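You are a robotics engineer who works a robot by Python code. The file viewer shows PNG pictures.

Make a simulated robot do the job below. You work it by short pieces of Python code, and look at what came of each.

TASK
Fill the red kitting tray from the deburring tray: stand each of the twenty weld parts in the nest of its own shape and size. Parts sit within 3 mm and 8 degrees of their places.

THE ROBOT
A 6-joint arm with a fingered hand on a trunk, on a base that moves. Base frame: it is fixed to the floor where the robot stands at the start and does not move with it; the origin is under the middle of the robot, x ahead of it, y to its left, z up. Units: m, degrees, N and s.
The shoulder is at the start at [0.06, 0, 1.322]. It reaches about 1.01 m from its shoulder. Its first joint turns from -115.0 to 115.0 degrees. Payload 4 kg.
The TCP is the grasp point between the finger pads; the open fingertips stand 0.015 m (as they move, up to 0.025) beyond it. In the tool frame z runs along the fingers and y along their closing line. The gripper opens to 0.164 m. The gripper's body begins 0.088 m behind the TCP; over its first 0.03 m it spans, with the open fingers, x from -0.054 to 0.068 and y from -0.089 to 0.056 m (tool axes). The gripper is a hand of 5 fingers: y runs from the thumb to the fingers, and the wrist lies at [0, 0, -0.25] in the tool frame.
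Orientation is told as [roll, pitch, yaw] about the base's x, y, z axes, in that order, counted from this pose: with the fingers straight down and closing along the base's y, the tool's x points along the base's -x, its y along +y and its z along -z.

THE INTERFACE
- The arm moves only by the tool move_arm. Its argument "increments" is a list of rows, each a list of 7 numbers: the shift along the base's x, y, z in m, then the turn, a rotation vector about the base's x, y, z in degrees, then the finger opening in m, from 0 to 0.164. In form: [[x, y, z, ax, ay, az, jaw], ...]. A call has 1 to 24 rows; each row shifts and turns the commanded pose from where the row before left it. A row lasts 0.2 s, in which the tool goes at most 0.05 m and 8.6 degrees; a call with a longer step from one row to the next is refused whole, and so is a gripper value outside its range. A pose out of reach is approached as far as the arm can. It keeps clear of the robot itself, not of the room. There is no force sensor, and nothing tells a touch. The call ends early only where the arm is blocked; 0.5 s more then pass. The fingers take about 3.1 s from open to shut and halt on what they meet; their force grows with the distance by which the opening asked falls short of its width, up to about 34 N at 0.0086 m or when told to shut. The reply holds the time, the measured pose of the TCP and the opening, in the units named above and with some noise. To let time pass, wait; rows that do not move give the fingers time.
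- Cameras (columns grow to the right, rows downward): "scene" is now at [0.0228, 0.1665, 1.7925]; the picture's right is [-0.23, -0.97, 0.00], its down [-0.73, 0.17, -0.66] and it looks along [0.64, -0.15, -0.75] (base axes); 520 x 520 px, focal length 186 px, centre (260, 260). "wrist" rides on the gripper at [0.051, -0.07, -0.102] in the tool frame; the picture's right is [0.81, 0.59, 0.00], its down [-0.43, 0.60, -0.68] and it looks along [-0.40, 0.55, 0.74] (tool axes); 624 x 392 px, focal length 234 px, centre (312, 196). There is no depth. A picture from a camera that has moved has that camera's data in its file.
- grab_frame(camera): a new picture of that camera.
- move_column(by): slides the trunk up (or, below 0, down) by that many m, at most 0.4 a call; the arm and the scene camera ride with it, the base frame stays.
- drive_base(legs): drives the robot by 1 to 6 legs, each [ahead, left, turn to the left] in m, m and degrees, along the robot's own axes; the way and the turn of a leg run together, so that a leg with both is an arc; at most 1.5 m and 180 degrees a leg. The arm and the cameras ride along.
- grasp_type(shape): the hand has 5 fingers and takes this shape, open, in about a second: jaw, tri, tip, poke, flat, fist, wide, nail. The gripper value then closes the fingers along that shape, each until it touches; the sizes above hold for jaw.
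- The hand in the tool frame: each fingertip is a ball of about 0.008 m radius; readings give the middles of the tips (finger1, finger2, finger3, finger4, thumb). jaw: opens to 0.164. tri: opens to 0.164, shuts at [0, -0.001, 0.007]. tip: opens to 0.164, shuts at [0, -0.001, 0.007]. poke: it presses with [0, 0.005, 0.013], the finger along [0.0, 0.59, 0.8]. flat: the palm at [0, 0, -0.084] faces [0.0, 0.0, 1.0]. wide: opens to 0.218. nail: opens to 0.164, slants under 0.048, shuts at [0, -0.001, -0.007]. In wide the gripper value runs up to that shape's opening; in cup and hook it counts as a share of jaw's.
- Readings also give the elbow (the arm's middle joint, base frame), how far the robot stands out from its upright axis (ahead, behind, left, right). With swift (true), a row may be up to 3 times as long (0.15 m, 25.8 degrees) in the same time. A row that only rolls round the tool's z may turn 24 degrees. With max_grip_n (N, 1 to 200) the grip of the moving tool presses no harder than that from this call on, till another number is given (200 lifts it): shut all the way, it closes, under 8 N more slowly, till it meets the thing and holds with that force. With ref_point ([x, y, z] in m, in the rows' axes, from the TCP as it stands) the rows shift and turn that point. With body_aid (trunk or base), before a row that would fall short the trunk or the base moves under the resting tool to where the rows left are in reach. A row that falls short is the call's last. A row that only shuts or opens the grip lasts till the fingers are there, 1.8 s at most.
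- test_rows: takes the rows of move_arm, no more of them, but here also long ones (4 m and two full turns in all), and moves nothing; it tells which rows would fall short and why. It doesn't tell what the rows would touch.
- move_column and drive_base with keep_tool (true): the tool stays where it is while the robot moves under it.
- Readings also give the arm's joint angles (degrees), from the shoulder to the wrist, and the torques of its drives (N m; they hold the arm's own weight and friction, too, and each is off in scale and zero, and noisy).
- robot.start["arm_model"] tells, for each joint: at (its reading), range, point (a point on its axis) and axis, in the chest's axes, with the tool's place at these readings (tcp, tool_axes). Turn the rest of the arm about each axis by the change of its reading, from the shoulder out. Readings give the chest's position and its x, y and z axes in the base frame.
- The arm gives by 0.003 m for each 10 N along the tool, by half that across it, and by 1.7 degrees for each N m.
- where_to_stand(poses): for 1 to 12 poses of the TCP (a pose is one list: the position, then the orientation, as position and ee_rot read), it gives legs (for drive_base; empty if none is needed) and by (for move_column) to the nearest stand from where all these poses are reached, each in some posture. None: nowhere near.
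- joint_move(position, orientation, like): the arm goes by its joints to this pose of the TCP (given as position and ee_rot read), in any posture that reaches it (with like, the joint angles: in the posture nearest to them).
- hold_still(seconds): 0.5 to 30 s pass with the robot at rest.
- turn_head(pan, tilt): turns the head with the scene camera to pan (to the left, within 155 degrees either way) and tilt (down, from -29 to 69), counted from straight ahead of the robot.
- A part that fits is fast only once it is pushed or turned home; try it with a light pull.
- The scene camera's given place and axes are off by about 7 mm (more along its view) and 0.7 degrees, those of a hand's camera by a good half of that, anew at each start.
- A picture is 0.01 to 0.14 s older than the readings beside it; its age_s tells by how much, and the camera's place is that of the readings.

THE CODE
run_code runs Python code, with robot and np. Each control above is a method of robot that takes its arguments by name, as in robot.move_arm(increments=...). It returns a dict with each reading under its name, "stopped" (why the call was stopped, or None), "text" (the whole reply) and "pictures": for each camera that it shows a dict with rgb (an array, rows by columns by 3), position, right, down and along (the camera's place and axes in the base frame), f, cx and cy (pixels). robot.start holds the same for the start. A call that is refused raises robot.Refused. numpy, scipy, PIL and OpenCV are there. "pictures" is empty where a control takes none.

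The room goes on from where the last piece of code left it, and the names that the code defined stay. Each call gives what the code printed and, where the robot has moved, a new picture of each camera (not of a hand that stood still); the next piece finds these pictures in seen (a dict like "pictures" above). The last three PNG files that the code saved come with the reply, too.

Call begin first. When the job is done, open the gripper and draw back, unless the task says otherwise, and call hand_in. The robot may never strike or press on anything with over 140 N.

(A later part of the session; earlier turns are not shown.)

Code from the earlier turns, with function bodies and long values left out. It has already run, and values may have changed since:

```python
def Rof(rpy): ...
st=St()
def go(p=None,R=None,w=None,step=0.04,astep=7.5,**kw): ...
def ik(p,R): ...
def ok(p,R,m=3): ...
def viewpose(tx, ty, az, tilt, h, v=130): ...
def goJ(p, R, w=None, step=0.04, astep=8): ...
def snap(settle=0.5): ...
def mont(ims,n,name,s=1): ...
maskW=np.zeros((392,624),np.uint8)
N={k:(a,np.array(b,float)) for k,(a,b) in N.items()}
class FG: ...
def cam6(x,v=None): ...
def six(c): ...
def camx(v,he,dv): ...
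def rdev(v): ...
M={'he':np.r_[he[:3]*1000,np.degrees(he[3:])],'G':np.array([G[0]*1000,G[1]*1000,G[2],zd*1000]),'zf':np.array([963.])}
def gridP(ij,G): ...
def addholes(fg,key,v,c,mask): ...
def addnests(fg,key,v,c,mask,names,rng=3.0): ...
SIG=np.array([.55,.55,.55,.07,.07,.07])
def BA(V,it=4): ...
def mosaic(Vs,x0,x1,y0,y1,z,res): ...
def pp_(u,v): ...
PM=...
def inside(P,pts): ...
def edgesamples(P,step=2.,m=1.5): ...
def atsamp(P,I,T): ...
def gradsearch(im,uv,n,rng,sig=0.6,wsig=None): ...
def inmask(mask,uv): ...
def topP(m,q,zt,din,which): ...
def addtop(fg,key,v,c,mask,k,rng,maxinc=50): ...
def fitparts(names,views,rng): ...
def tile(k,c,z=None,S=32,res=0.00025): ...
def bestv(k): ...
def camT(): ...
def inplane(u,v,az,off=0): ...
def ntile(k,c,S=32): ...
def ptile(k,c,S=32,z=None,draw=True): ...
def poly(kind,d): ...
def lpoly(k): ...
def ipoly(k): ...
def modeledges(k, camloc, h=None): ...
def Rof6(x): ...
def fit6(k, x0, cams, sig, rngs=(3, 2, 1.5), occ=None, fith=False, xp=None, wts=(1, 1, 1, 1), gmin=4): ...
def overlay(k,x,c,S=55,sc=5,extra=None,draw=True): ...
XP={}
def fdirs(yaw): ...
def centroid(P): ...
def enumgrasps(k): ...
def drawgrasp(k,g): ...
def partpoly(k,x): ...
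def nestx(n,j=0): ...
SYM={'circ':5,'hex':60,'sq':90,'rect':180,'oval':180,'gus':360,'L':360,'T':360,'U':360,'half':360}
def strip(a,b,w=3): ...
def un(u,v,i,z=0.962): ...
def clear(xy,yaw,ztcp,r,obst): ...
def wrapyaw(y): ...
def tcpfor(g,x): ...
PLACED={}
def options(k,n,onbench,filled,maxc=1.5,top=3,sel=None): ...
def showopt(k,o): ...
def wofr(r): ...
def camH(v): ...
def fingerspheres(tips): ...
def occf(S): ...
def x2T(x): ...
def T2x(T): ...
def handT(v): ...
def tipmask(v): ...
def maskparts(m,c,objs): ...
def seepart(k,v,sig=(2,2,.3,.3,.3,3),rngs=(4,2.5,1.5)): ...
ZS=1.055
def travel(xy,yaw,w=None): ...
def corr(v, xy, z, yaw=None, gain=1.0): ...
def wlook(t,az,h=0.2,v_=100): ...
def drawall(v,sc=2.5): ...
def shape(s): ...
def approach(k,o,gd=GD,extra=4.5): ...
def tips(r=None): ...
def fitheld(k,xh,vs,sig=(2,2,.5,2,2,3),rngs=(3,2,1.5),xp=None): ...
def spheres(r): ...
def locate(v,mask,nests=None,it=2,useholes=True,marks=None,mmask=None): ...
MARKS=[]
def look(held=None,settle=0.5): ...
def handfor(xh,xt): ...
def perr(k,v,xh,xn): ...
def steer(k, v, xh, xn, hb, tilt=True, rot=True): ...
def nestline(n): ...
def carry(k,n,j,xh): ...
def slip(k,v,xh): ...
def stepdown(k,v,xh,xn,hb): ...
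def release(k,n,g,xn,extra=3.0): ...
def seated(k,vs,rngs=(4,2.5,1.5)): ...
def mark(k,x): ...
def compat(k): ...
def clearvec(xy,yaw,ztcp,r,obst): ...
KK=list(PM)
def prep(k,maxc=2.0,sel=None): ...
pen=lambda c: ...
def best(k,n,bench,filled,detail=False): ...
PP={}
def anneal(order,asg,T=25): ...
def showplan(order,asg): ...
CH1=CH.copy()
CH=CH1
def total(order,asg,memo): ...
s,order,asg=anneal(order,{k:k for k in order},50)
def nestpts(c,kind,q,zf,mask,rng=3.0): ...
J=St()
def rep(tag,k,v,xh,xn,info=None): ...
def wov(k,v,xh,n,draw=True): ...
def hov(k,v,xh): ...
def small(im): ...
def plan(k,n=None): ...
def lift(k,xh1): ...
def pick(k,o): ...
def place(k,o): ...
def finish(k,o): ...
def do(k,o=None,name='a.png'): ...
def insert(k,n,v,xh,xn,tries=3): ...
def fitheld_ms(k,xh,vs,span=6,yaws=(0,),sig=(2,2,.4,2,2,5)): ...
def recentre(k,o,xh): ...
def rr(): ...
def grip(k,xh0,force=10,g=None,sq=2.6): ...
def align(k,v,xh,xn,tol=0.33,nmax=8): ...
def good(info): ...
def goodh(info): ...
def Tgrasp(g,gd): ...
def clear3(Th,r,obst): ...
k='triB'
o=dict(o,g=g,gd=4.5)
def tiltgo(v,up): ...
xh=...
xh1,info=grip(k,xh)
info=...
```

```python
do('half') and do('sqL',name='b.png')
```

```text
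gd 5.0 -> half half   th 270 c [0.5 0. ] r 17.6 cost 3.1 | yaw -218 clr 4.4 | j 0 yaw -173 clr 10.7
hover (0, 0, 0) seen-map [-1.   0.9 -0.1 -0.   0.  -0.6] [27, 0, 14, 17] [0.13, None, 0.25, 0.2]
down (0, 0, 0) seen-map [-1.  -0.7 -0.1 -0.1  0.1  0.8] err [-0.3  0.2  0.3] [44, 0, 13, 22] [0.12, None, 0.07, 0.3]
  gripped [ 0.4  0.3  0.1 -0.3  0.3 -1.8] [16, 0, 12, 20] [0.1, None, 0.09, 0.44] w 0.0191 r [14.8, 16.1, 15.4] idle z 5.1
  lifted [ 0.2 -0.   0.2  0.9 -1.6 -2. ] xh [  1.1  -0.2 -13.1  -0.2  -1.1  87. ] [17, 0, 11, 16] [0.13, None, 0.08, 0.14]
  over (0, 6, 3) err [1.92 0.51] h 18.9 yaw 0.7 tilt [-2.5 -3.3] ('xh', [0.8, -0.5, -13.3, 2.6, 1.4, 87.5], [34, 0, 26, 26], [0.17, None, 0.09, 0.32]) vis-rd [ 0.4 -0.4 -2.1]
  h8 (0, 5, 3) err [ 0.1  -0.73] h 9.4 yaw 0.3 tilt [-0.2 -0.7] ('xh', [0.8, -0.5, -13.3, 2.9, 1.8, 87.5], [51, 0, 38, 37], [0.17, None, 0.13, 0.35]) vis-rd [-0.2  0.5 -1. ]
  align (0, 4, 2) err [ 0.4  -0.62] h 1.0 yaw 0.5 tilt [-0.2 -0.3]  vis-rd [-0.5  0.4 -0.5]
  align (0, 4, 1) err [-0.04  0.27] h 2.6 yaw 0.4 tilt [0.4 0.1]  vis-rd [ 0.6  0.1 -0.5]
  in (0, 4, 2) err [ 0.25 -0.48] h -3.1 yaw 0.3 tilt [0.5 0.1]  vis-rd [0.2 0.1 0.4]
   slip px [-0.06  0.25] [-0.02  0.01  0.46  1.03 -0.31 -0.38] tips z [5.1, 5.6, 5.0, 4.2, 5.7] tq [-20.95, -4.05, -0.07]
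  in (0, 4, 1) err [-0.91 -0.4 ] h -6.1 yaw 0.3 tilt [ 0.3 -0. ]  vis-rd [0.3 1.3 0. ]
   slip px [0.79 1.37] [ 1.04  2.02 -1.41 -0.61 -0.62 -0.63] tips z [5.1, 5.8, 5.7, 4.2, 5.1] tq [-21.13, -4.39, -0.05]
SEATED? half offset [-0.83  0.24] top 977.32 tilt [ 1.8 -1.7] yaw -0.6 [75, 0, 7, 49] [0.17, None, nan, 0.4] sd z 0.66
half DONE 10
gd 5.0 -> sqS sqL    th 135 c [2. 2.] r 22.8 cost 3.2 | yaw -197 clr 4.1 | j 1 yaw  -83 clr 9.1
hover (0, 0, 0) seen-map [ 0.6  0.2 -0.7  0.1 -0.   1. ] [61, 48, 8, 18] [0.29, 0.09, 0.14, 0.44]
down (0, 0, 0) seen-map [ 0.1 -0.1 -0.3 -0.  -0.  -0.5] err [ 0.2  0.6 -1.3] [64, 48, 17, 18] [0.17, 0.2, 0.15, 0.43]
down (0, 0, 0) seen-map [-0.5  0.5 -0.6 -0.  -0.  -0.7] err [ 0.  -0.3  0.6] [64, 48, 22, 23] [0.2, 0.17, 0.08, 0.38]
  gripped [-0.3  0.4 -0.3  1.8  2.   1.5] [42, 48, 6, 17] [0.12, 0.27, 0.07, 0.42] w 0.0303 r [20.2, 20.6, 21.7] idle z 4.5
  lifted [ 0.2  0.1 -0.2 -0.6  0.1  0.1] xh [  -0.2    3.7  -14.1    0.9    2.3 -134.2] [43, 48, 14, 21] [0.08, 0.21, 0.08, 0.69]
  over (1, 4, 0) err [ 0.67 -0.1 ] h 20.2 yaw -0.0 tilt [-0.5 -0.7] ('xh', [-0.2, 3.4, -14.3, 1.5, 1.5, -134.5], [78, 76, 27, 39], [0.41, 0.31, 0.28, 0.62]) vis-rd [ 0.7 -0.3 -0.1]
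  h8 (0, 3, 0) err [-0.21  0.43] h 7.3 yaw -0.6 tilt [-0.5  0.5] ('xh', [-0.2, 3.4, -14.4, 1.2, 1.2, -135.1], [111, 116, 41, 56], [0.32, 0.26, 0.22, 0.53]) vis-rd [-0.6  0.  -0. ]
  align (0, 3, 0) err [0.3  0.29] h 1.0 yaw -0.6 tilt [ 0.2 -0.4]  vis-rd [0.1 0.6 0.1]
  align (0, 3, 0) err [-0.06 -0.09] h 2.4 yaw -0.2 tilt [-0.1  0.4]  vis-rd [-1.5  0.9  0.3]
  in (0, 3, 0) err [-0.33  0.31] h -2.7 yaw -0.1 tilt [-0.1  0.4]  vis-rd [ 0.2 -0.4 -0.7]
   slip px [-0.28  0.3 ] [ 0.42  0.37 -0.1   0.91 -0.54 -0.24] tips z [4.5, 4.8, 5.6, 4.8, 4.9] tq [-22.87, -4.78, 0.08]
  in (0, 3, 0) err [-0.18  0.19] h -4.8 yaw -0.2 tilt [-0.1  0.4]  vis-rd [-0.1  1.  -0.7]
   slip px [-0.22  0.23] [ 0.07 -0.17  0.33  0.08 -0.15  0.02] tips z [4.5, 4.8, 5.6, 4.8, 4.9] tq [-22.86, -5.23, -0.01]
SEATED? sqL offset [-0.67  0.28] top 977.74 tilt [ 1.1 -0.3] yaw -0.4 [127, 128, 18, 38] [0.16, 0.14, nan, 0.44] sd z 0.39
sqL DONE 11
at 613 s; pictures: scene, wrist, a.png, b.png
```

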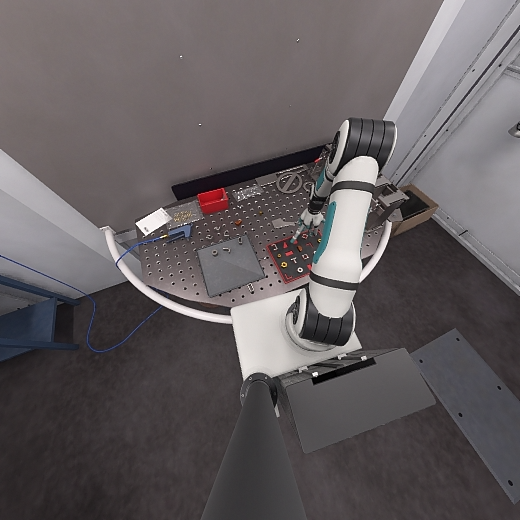

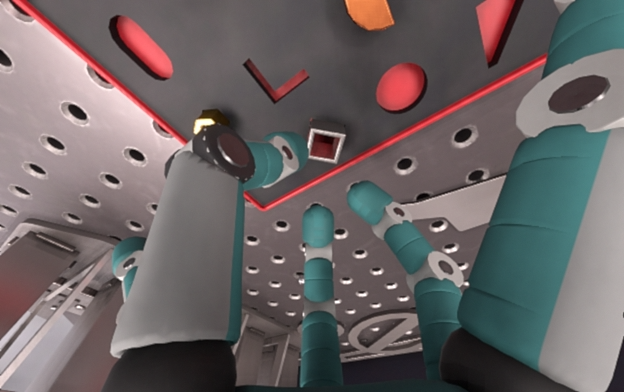

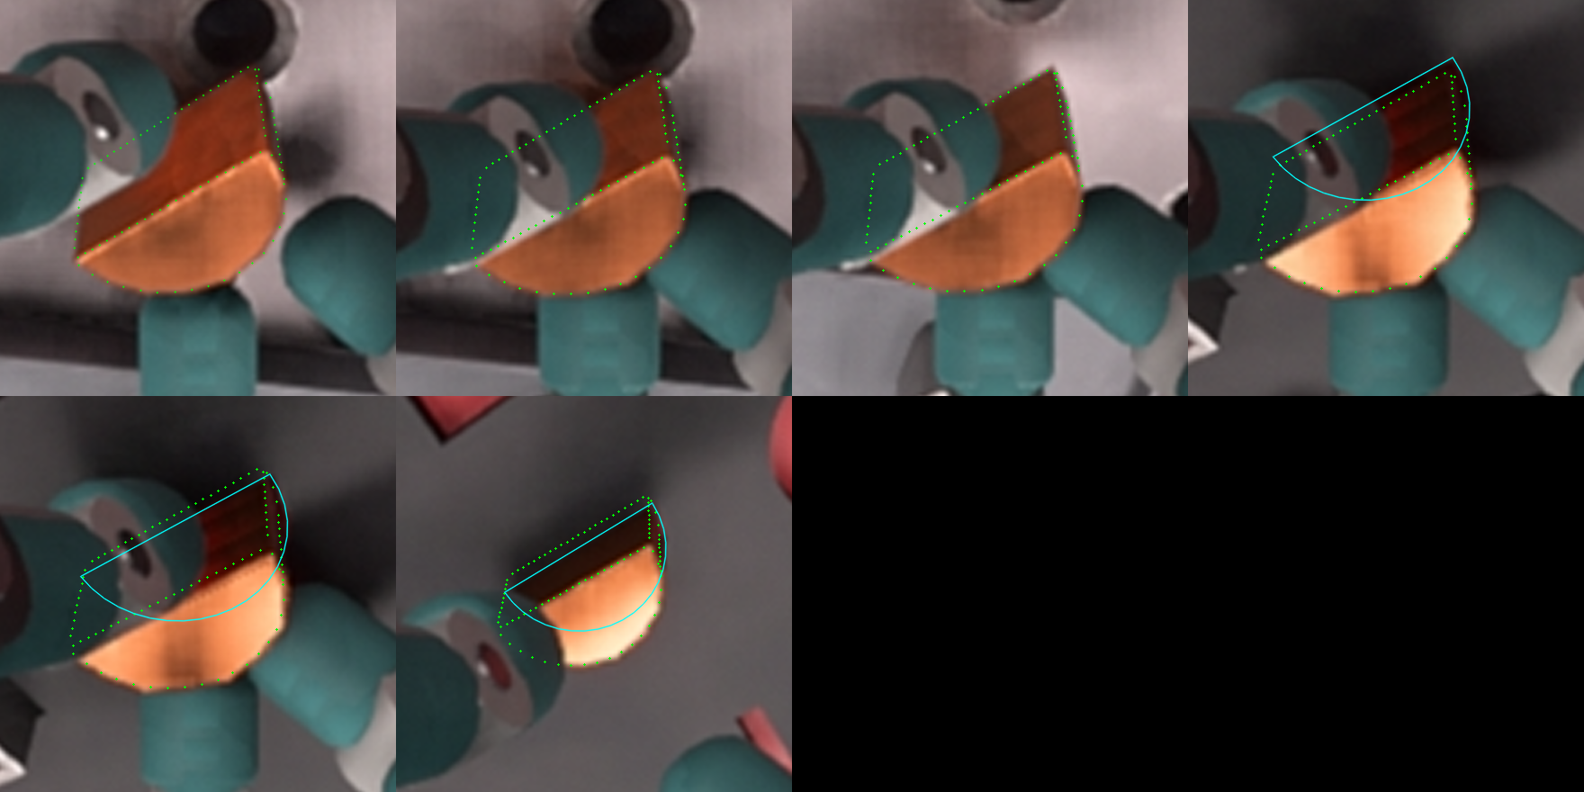

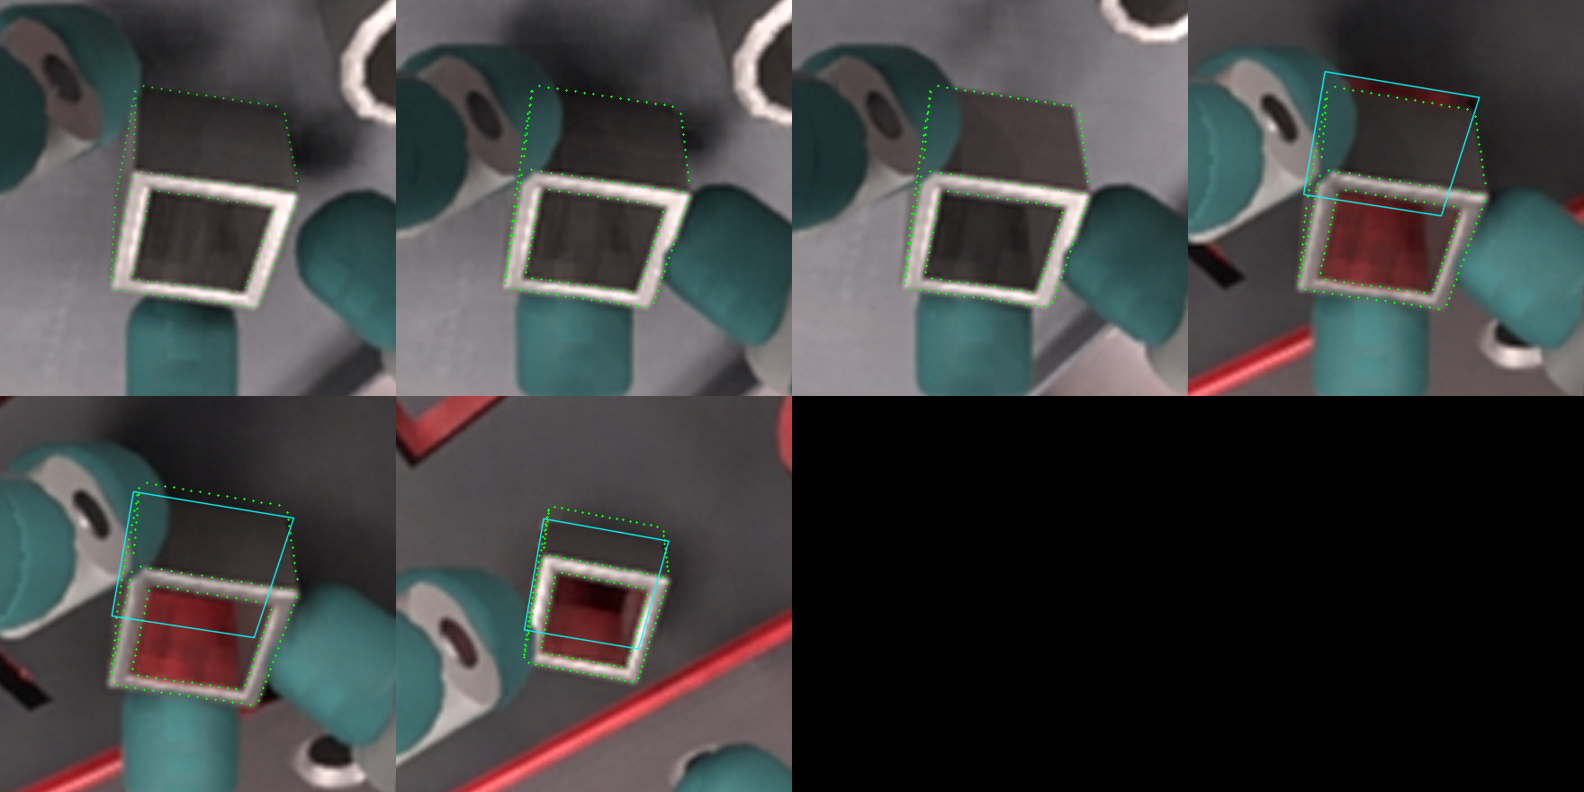

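```python
def traysurvey(views,joint=True):
    if st.p[2]<ZS-0.005: go(np.r_[st.p[:2],ZS],step=0.03)
    shape('wide'); robot.hold_still(seconds=1.0); Ws=[]
    for t,az in views:
        p,R=viewpose(t[0]/1000,t[1]/1000,az,0,0.21,95)
        if not ok(p,R): print('skip',t,az); continue
        goJ(p,R); v=snap(0.7); c=camx(v,M['he'],rdev(v)); v['m']=maskparts(maskW.copy(),c,list(XP.items()))
        locate(v,v['m'],[n for n in N if n not in PLACED.values()]); Ws.append(v)
    for k in PLACED: M['p'+k][:3]=XP[k][[0,1,5]]; M['z'+k][0]=XP[k][2]+11.5
    for rng in (2.5,1.5):
        fg=FG(); fg.v={a:M[a] for a in M if isinstance(a,str)}; fg.fix=set(a for a in fg.v if not(a[0] in 'pz' and a[1:] in PLACED))
        for k in PLACED:
            q0=M['p'+k].copy(); fg.add(['p'+k],lambda q,q0=q0:(q-q0)/np.r_[2,2,3,np.full(len(q0)-3,.02)]); fg.add(['z'+k],lambda z:(z-977.3)/5)
        for i,v in enumerate(Ws):
            fg.v[i]=v['dv']; c=camx(v,M['he'],v['dv']); m=rdev(v); fg.add([i],lambda dv,m=m:(dv-m)/SIG)
            addholes(fg,i,v,c,v['m']); addnests(fg,i,v,c,v['m'],[n for n in N if n not in PLACED.values()],2.5)
            for k in PLACED: addtop(fg,i,v,c,maskW,k,rng)
        fg.solve(3,False)
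        for a in fg.v:
            if isinstance(a,str): M[a]=fg.v[a]
        for i,v in enumerate(Ws): v['dv']=fg.v[i]; v['c']=camx(v,M['he'],v['dv'])
    print('vis-rd mean',np.mean([v['dv']-rdev(v) for v in Ws],0).round(2))
    for k,n in PLACED.items():
        XP[k]=np.r_[M['p'+k][:2],M['z'+k][0]-11.5,0,0,M['p'+k][2]]; d=XP[k]-nestx(n); sym=SYM[PM[k]['kind']]; d[5]=0 if sym==5 else (d[5]+sym/2)%sym-sym/2
        print('%-6s in %-6s off %s yaw %.1f top %.1f'%(k,n,d[:2].round(1),d[5],M['z'+k][0]))
        if k not in MARKS: MARKS.append(k)
    return Ws
TV=[((730,-260),-10),((720,-120),-10),((620,-130),-10),((630,-270),-10),((630,-260),-170),((640,-130),-170),((730,-120),-170),((740,-260),-170),((690,-200),90)]
Ws=traysurvey(TV); mont([drawall(Ws[i],2.0) for i in (2,3,6,7)],2,'a.png')
```

```text
vis-rd mean [-0.3   0.08 -0.13  0.    0.   -0.02]
c28    in c28    off [-0.4  0.3] yaw 0.0 top 978.1
c22    in c22    off [-0.8  0.6] yaw 0.0 top 977.9
hexL   in hexL   off [ 0.1 -0.5] yaw 1.6 top 977.6
U      in U      off [0.4 0.6] yaw -0.4 top 977.7
c18a   in c18a   off [-0.6  0.1] yaw 0.0 top 978.0
T      in T      off [-0.5  0.7] yaw -0.0 top 977.7
hexS   in hexS   off [0.1 0.3] yaw -2.7 top 977.5
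triB   in triB   off [0.5 0.7] yaw 0.7 top 977.1
sqS    in sqL    off [-0.6 -0.1] yaw 1.1 top 977.7
half   in half   off [-0.8 -0.4] yaw -1.4 top 977.6
sqL    in sqS    off [-0.7 -0. ] yaw -0.8 top 977.6
at 643 s; pictures: scene, wrist, a.png
```

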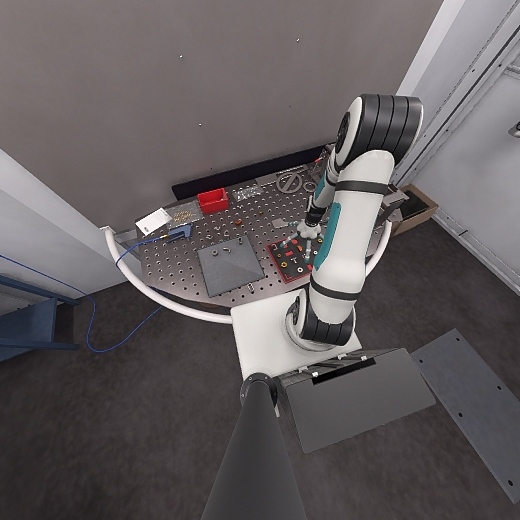

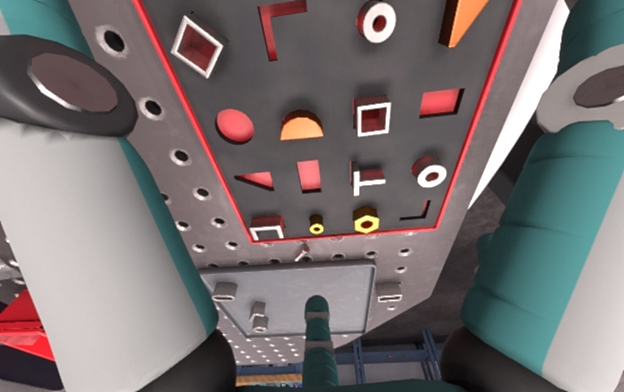

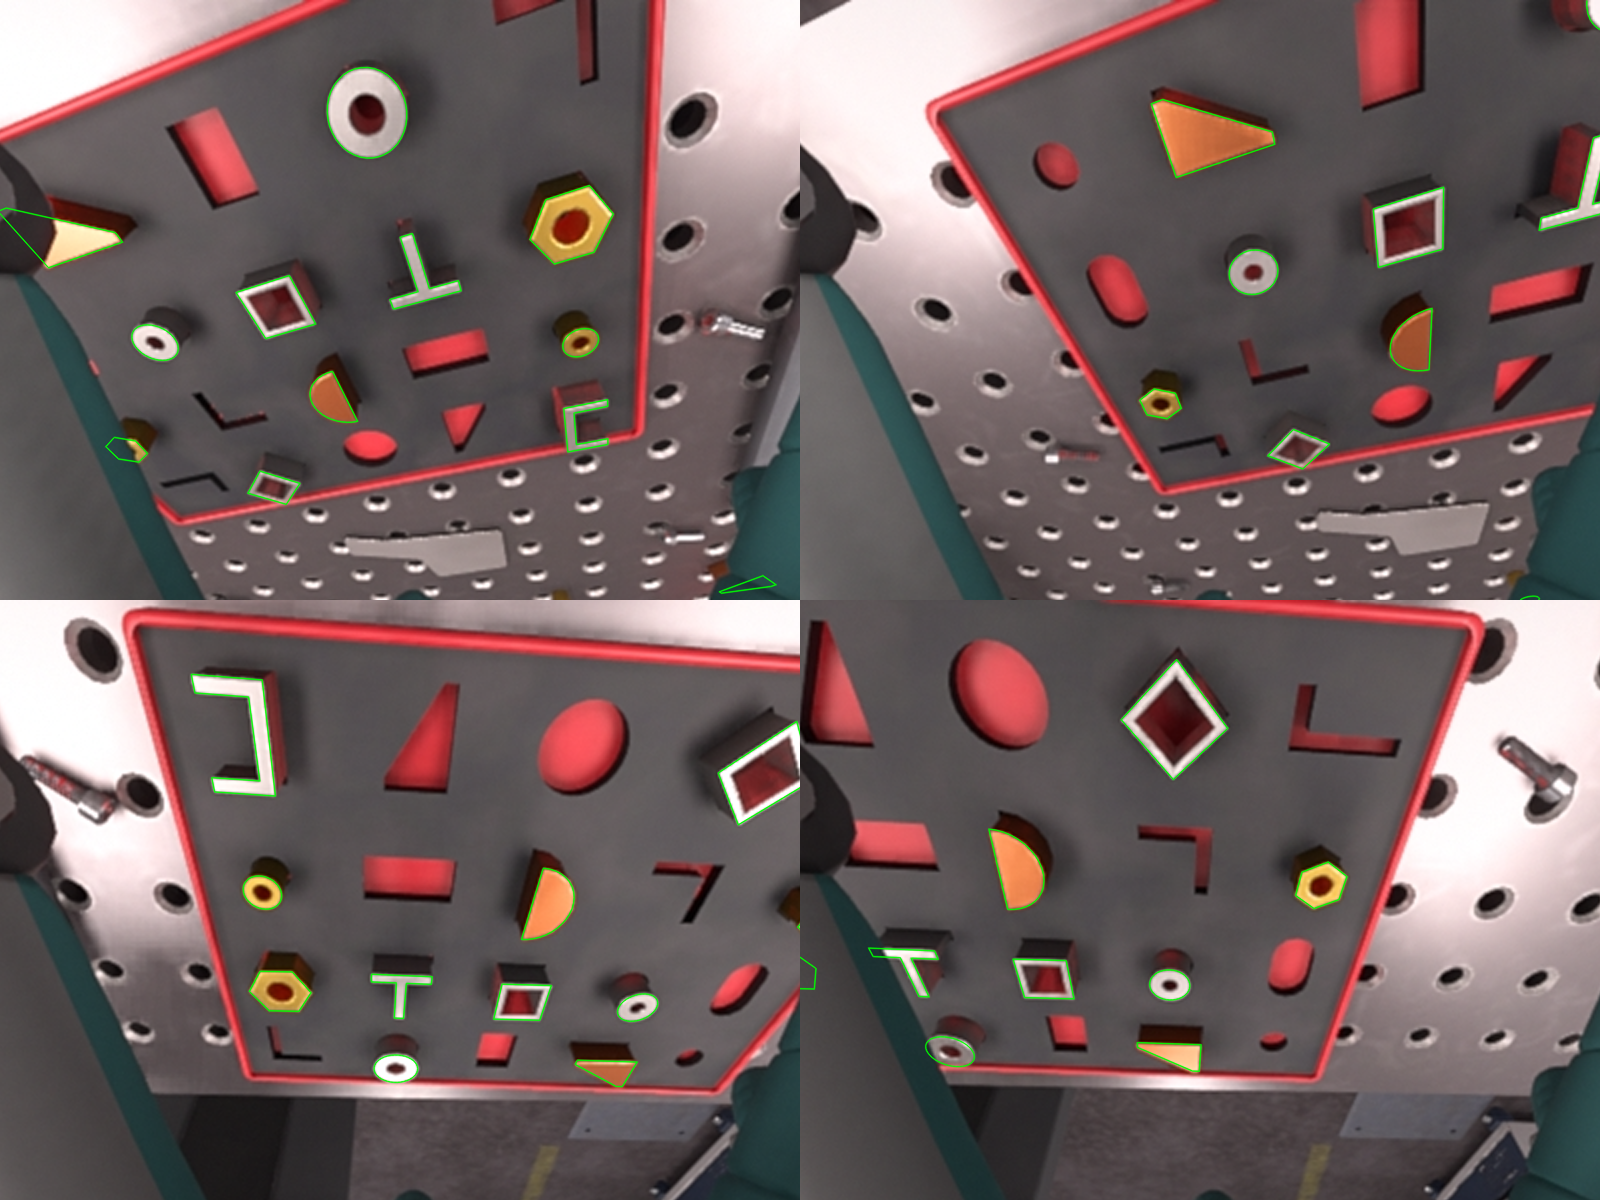

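```python
shape('tri'); k='L2'; o=plan(k); g=dict(o['g'],th=128.); o=dict(o,g=g)
print(tcpfor(g,XP[k]),ik(np.r_[tcpfor(g,XP[k])[0],976]/1000,Rof([0,0,tcpfor(g,XP[k])[1]])))
J.k=k;J.o=o;J.ims=[]
v,im,okk=approach(k,o,5.0,extra=4.0); J.ims+=[small(i) for i in im]
if okk: xh1,info=grip(k,v['xh']); J.xh=xh1; print(tips())
mont(J.ims,3,'a.png')
```

```text
gd 5.0 -> L2 L2     th 135 c [-10.5 -10.5] r 12.5 cost 6.6 | yaw -259 clr 6.4 | j 0 yaw -128 clr 7.5
(array([951.6689, 219.5785]), np.float64(-265.5320226033531)) [ -18.5285   74.8013    0.       53.8       0.       51.3987 -165.9395]
hover (1, 0, 0) seen-map [-0.6  0.3 -0.1 -0.2  0.1  0.1] [43, 0, 18, 21] [0.26, None, 0.38, 0.56]
down (1, 0, 0) seen-map [-0.4  0.1 -0.1 -0.2  0.1  1. ] err [-0.7  1.3 -0.1] [55, 0, 11, 26] [0.33, None, 0.77, 0.76]
down (1, 0, 0) seen-map [-0.4  0.1 -0.1 -0.1  0.1  0.7] err [-0.2  0.   0.8] [59, 0, 14, 25] [0.4, None, 0.48, 0.35]
  gripped [-1.4  0.3 -0.1  1.2 -0.1 -5.9] [29, 0, 11, 16] [0.44, None, 0.12, 0.5] w 0.0074 r [11.1, 10.7, 9.3] idle z 5.8
[[89.9, -28.8, 5.8], [6.1, 8.8, 6.2], [-5.8, 7.3, 6.6], [-89.6, -29.0, 5.0], [-1.1, -11.0, 5.3]]
at 660 s; pictures: scene, wrist, a.png
```

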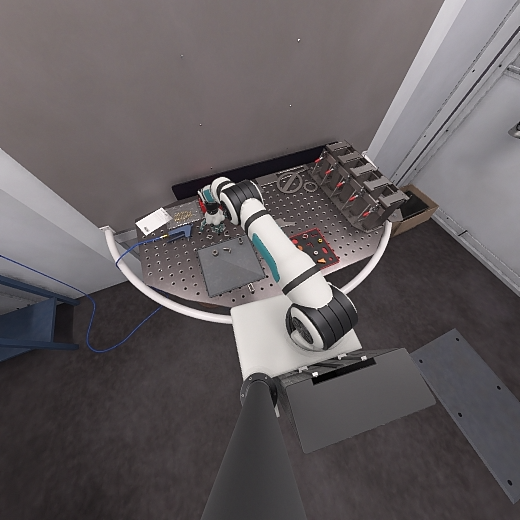

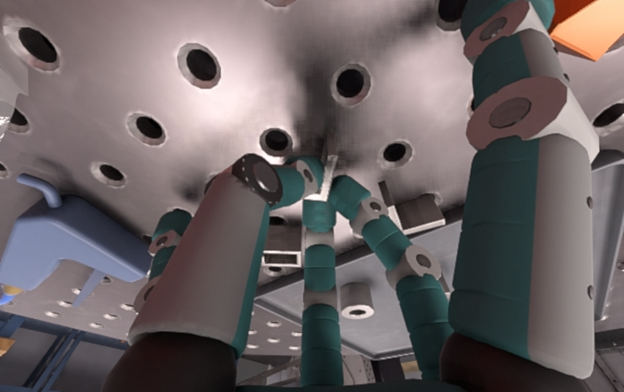

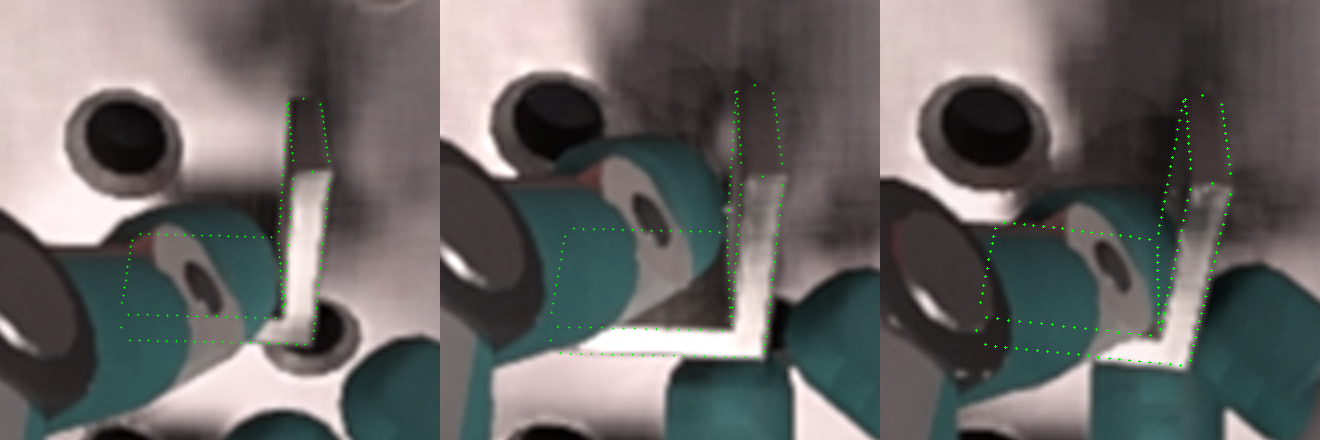

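```python
J.ims=[]; J.xh,info=lift(k,xh1); print(info['sd'].round(2))
if goodh(info) and np.hypot(*J.xh[3:5])<4 and np.hypot(*(J.xh-xh1)[:2])<1.5:
    o['g']=dict(g,th=135.); print(place(k,o))
mont(J.ims,4,'a.png')
```

```text
lifted [ 0.5  0.8 -0.1  0.1 -1.1 -0.2] xh [   1.   -13.5  -13.2    0.8   -1.  -133.8] [26, 0, 12, 9] [0.37, None, 0.19, 0.24]
[0.24 0.32 0.38 1.03 1.   0.51 0.  ]
  over (0, 3, 4) err [0.36 1.67] h 18.3 yaw -0.9 tilt [-0.2 -1.1] ('xh', [0.7, -14.3, -13.4, 1.7, -0.5, -135.2], [40, 0, 26, 38], [0.35, None, 0.11, 0.24]) vis-rd [ 0.4  0.7 -0.3]
  h8 (0, 1, 3) err [-0.65 -0.44] h 7.1 yaw -0.3 tilt [-0.   0.1] ('xh', [0.7, -14.3, -13.4, 1.5, -0.8, -135.4], [60, 0, 39, 57], [0.3, None, 0.23, 0.17]) vis-rd [-0.4  0.2  0.2]
  align (0, 1, 4) err [-0.73 -0.38] h 1.3 yaw -0.5 tilt [-0.1  0.5]  vis-rd [ 0.5 -0.7 -0.8]
  align (0, 1, 3) err [ 0.79 -0.26] h 3.1 yaw 0.2 tilt [-0.   0.4]  vis-rd [-1.2  0.4 -0.4]
  align (0, 1, 4) err [-0.25  0.14] h 1.2 yaw 0.2 tilt [-0.1  0.4]  vis-rd [ 0.4 -0.2 -0.3]
  in (0, 1, 4) err [ 0.64 -0.27] h -2.7 yaw 0.2 tilt [-0.1  0.4]  vis-rd [-0.5  0.4 -0.5]
   slip px [0.41 0.14] [ 0.04  0.15 -0.29 -1.12 -0.12  0.28] tips z [5.8, 5.8, 6.1, 5.0, 5.4] tq [-22.09, -5.11, -0.18]
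  in (0, 1, 4) err [ 0.24 -1.05] h -4.2 yaw 0.2 tilt [-0.1  0.3]  vis-rd [-0.5  0.2 -0.2]
   slip px [-0.1  1.1] [ 0.01  0.19  0.3  -0.88  1.6  -0.1 ] tips z [5.8, 5.8, 6.1, 5.0, 5.4] tq [-20.4, -3.52, 0.33]
SEATED? L2 offset [0.25 0.35] top 976.44 tilt [-0.6 -0.1] yaw -0.7 [114, 0, 43, 58] [0.23, None, nan, 0.36] sd z 0.84
True
at 684 s; pictures: scene, wrist, a.png
```

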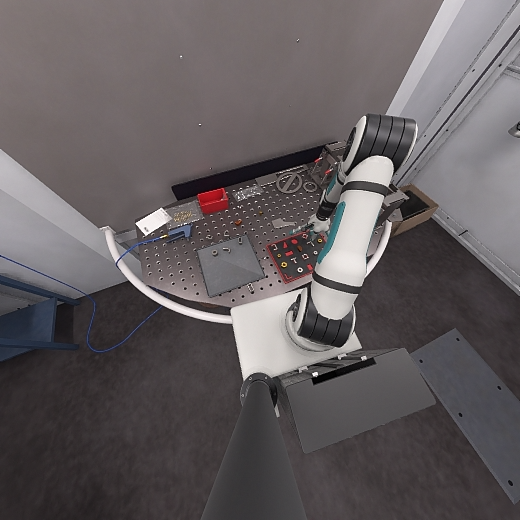

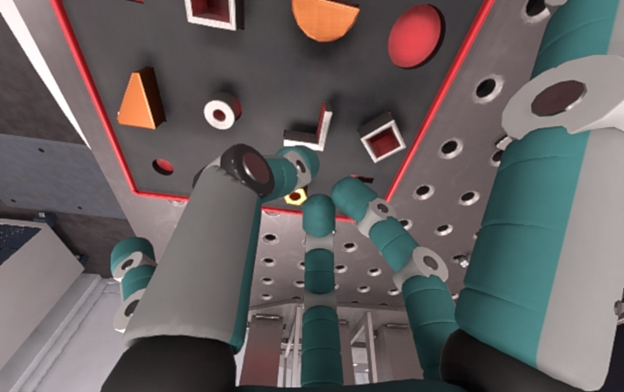

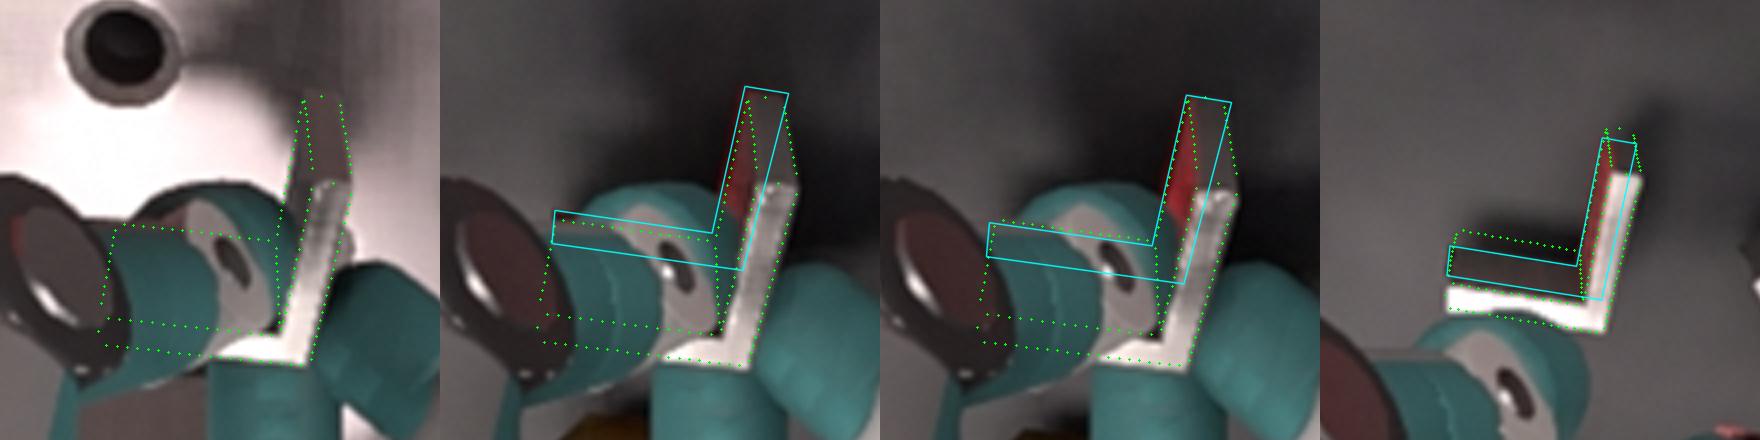

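```python
def finish(k,o):
    vs=release(k,o['n'],o['g'],J.xn); x,info=seated(k,vs); J.ims.append(overlay(k,x,vs[2]['c'],sc=4,extra=[nestline(o['n'])])); J.vs=vs
    if abs(x[2]+11.5-977.4)>1.6 or np.hypot(*x[3:5])>3: print('NOT SEATED?'); return False
    x,_=fit6(k,np.r_[x[:2],966.1,0,0,x[5]],[(v['c'],tipmask(v)) for v in vs],[1,1,.05,.05,.05,2],(2.5,1.5),wts=(1,1,0,0.01)); mark(k,x); return True
MARKS.remove('L2')
do('c35') and do('L3',name='b.png')
```

```text
gd 5.0 -> c35 c35    th 270 c [0. 0.] r 24.0 cost 0.3 | yaw  -95 clr 7.9 | j 8 yaw  -52 clr 10.0
hover (0, 0, 0) seen-map [ 0.2 -0.3 -0.1  0.   0.  -0.3] [28, 40, 13, 10] [0.18, 0.27, 0.06, 0.31]
down (0, 0, 0) seen-map [-0.8 -0.7 -0.2 -0.   0.   1.1] err [-1.5  1.4  0.3] [39, 40, 12, 12] [0.19, 0.17, 0.07, 0.27]
down (0, 0, 0) seen-map [-0.3 -0.3  0.2  0.   0.   0.2] err [ 0.6 -0.6 -1.3] [39, 40, 13, 12] [0.18, 0.21, 0.11, 0.32]
down (0, 0, 0) seen-map [-0.5  0.8  0.3 -0.  -0.   0.3] err [ 0.4  0.1 -0.2] [40, 40, 13, 14] [0.16, 0.17, 0.17, 0.28]
  gripped [-0.1  0.6  0.6 -0.5  0.1 -1.1] [23, 40, 12, 9] [0.19, 0.17, 0.08, 0.16] w 0.0305 r [19.3, 22.2, 21.5] idle z -0.3
  lifted [ 0.1 -0.3  0.4 -0.3  0.6 -0.2] xh [ -0.1   0.7 -12.5  -0.2   0.5  89. ] [18, 40, 12, 11] [0.2, 0.2, 0.08, 0.06]
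  over (0, 4, 2) err [0.88 0.24] h 19.6 yaw 0.0 tilt [-0.1  0.1] ('xh', [-0.4, 0.8, -12.6, -0.4, 0.3, 88.8], [48, 80, 19, 19], [0.15, 0.31, 0.26, 0.3]) vis-rd [-0.3 -0.5 -0.6]
  h8 (0, 4, 2) err [0.53 0.69] h 6.9 yaw 0.0 tilt [-0.5 -0.1] ('xh', [-0.3, 0.8, -12.6, -0.4, -0.2, 88.7], [72, 120, 31, 28], [0.18, 0.29, 0.29, 0.37]) vis-rd [-0.7 -0.4  0.2]
  align (0, 3, 2) err [-0.76 -0.01] h 0.8 yaw 0.0 tilt [-0.6 -0.3]  vis-rd [-0.4  0.7  0.4]
  align (0, 3, 2) err [0.32 0.05] h 2.6 yaw 0.0 tilt [-0.9 -0.4]  vis-rd [-0.3 -0.7 -0.2]
  in (0, 3, 2) err [-0.01 -0.27] h -2.9 yaw 0.0 tilt [-0.9 -0.5]  vis-rd [ 0.4  0.6 -0.3]
   slip px [0.06 0.04] [-0.13 -0.37  0.45 -0.41 -0.48 -0.04] tips z [-0.3, 6.5, 6.4, 5.3, 5.6] tq [-22.54, -5.11, -0.13]
  in (0, 3, 1) err [-0.39 -0.39] h -4.2 yaw 0.0 tilt [-0.9 -0.4]  vis-rd [-0.3  0.9 -1.5]
   slip px [-0.26  0.  ] [-0.15 -0.71  0.66 -0.67 -0.25 -0.01] tips z [-0.3, 6.5, 6.4, 5.3, 5.6] tq [-22.4, -5.0, -0.14]
SEATED? c35 offset [-0.31 -0.06] top 977.51 tilt [-0.2 -0.5] yaw -2.0 [79, 107, 2, 26] [0.13, 0.32, nan, 0.14] sd z 0.41
c35 DONE 13
gd 3.5 -> L3 L3     th  70 c [-0.5 -5.5] r 28.2 cost 8.1 | yaw -223 clr -1.1 | j 0 yaw  -13 clr 9.0
hover (0, 0, 0) seen-map [ 0.3  1.  -0.3 -0.  -0.   0.5] [70, 0, 22, 25] [0.1, None, 0.29, 0.46]
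down (0, 0, 0) seen-map [ 0.5  0.9 -0.  -0.1 -0.1  0. ] err [0.8 3.8 0.3] [55, 0, 16, 3] [0.13, None, 0.17, 0.22]
down (0, 0, 0) seen-map [ 1.2 -0.8 -0.3  0.   0.2  0.3] err [-0.1 -2.6  1.1] [74, 0, 15, 20] [0.12, None, 0.1, 0.66]
down (0, 0, 0) seen-map [ 0.2 -2.2 -0.3  0.   0.1  0.1] err [-0.5 -0.1  0.7] [74, 0, 15, 19] [0.17, None, 0.16, 0.67]
  gripped [ 1.3 -3.7 -0.3 -0.2  0.5 18.2] [63, 0, 14, 17] [0.24, None, 0.05, 0.23] w 0.0356 r [25.2, 25.9, 25.6] idle z -10.2
GRIP ODD
L3 STOPPED 13
at 733 s; pictures: scene, wrist, a.png, b.png
```

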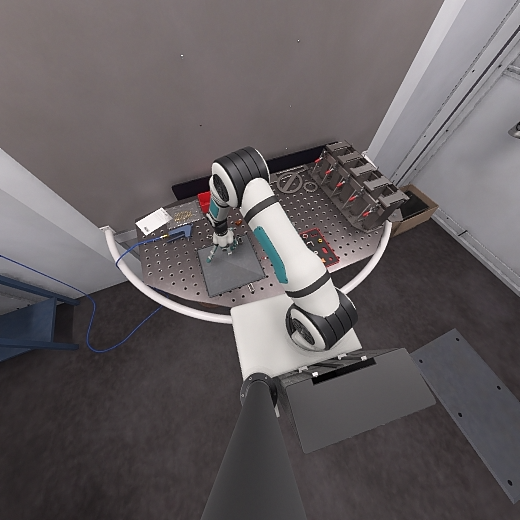

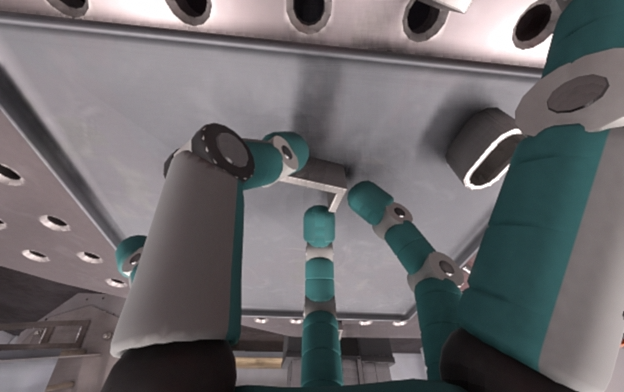

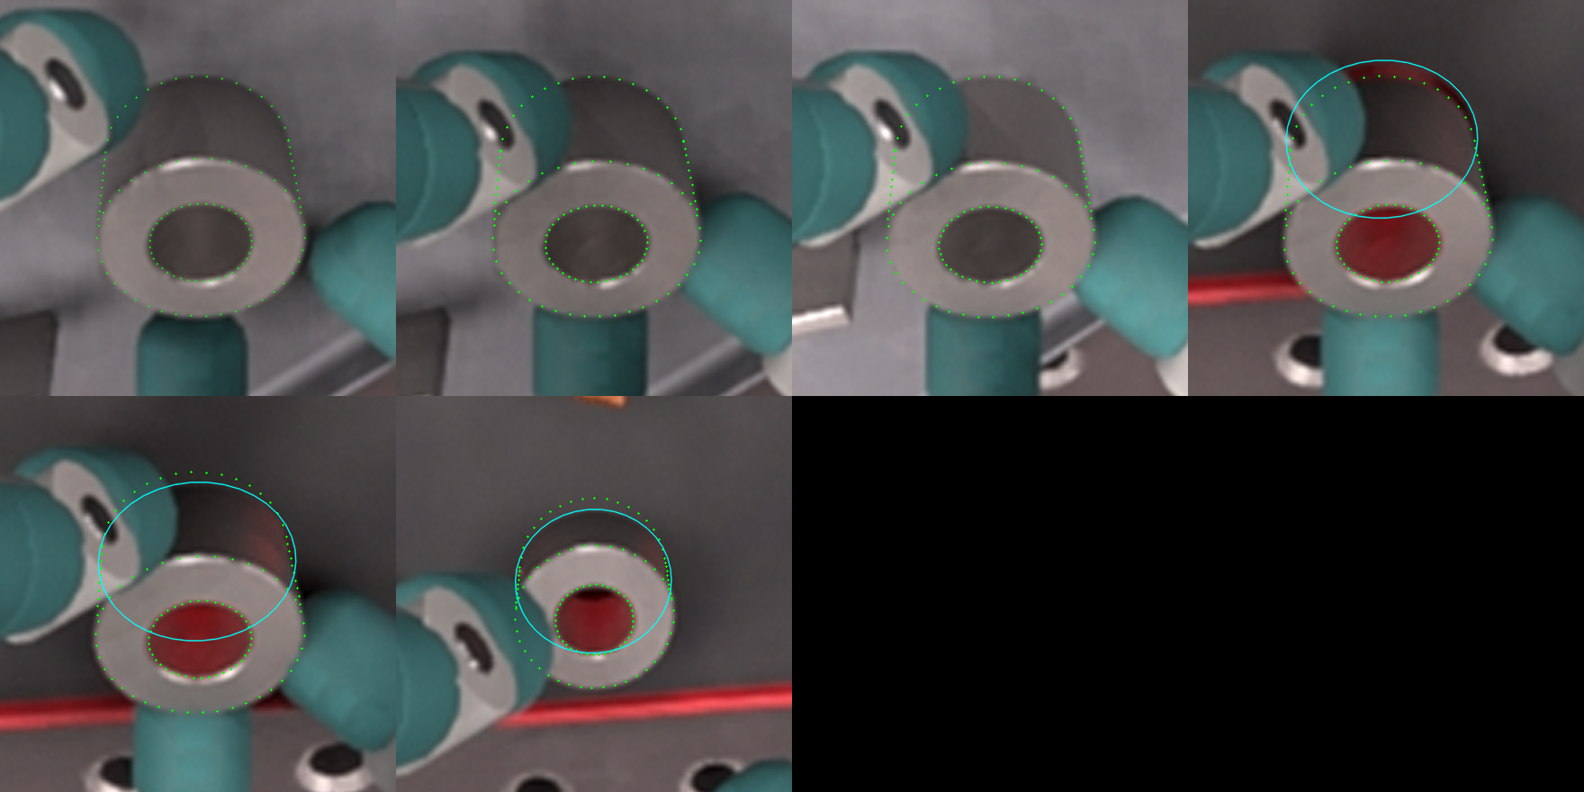

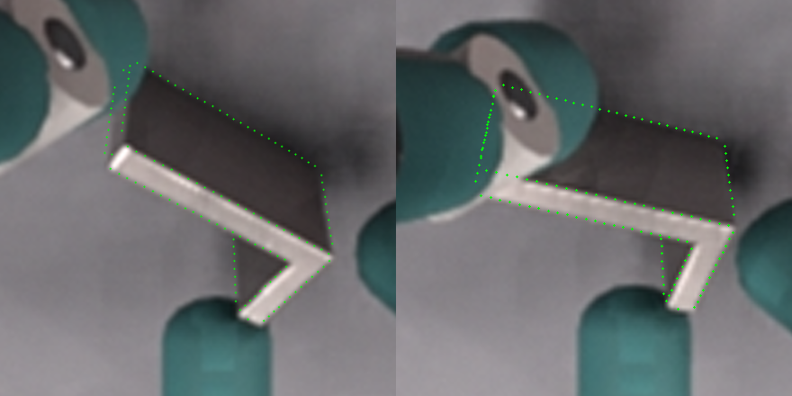

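```python
k='L3'; go(w=wofr(33)); v=look((k,J.xh),1.0); xh,info=fitheld_ms(k,J.xh*[1,1,1,0,0,1],[v],span=3,yaws=(-4,0,4),sig=(2,2,.3,.3,.3,4)); x=T2x(handT(v)@x2T(xh)); print(x.round(1),info['n'],info['med']); ims=[hov(k,v,xh)]
XP[k]=np.r_[x[:2],XP[k][2],0,0,x[5]]
go(st.p+[0,0,0.03],step=0.01); v=look(); xh,x,info=seepart(k,v); print((x-XP[k]).round(1),info['n'],info['med']); ims.append(hov(k,v,xh)); go(np.r_[st.p[:2],ZS]); mont(ims,2,'a.png')
CH2=CH1+[-0.05,-0.05,0]; LATE=['L1','rectL','L3']; EARLY=['c18b','triA','rectS']
def prepall():
    global CH
    c0=CH
    for j in KK:
        if j in PLACED: continue
        CH=CH2 if j in LATE else c0
        _r=globals()['reach']; globals()['reach']=lambda xy,z,yaw,m=4:_r(xy,z,yaw,m)
        PP[j]=prep(j,sel=(lambda g:g['th']==135) if j[0]=='L' else None); globals()['reach']=_r
        if PP[j] is None: print(j,'no option')
    CH=c0
prepall(); GRP=[['sqL','sqS']]
order=[j for j in order if j not in PLACED and j not in LATE]+LATE; s,order,a2=anneal(order,{j:j for j in order},6); asg.update(a2); showplan(order,asg)
```

```text
[800.3 203.  964.7  -0.   -0.4  85.2] [74, 0, 19, 15] [0.31, None, 0.26, 0.41]
[-0.5  1.1 -0.1 -0.1 -0.4  0.5] [58, 0, 23, 22] [0.24, None, 0.13, 0.28]
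gd 5.0 ->c18b   c18b   th 270 c [0. 0.] r 16.0 cost 2.6 | yaw  -96 clr 7.9 | j 70 yaw  -92 clr 15.5
gd 5.0 ->rectS  rectS  th 270 c [1.5 0. ] r 24.7 cost 1.9 | yaw  -33 clr 25.2 | j 0 yaw  -83 clr 6.9
gd 5.0 ->triA   triA   th 130 c [-8.  -2.5] r 18.0 cost 6.0 | yaw   81 clr 31.8 | j 0 yaw -223 clr 8.0
gd 5.0 ->L3     L3     th 135 c [-15.5  -5.5] r 12.5 cost 6.9 | yaw -140 clr 7.9 | j 0 yaw   52 clr 4.1
gd 5.0 ->oval   oval   th 270 c [-1.5  0. ] r 25.2 cost 2.5 | yaw  -92 clr 7.4 | j 0 yaw  -83 clr 5.6
gd 5.0 ->L1     L1     th 135 c [-10.5 -10.5] r 12.5 cost 6.6 | yaw   40 clr 8.3 | j 0 yaw   52 clr 29.0
gd 5.0 ->rectL  rectL  th 270 c [1. 0.] r 28.8 cost 4.9 | yaw  -79 clr 4.1 | j 1 yaw -173 clr 8.2
at 737 s; pictures: scene, wrist, a.png
```

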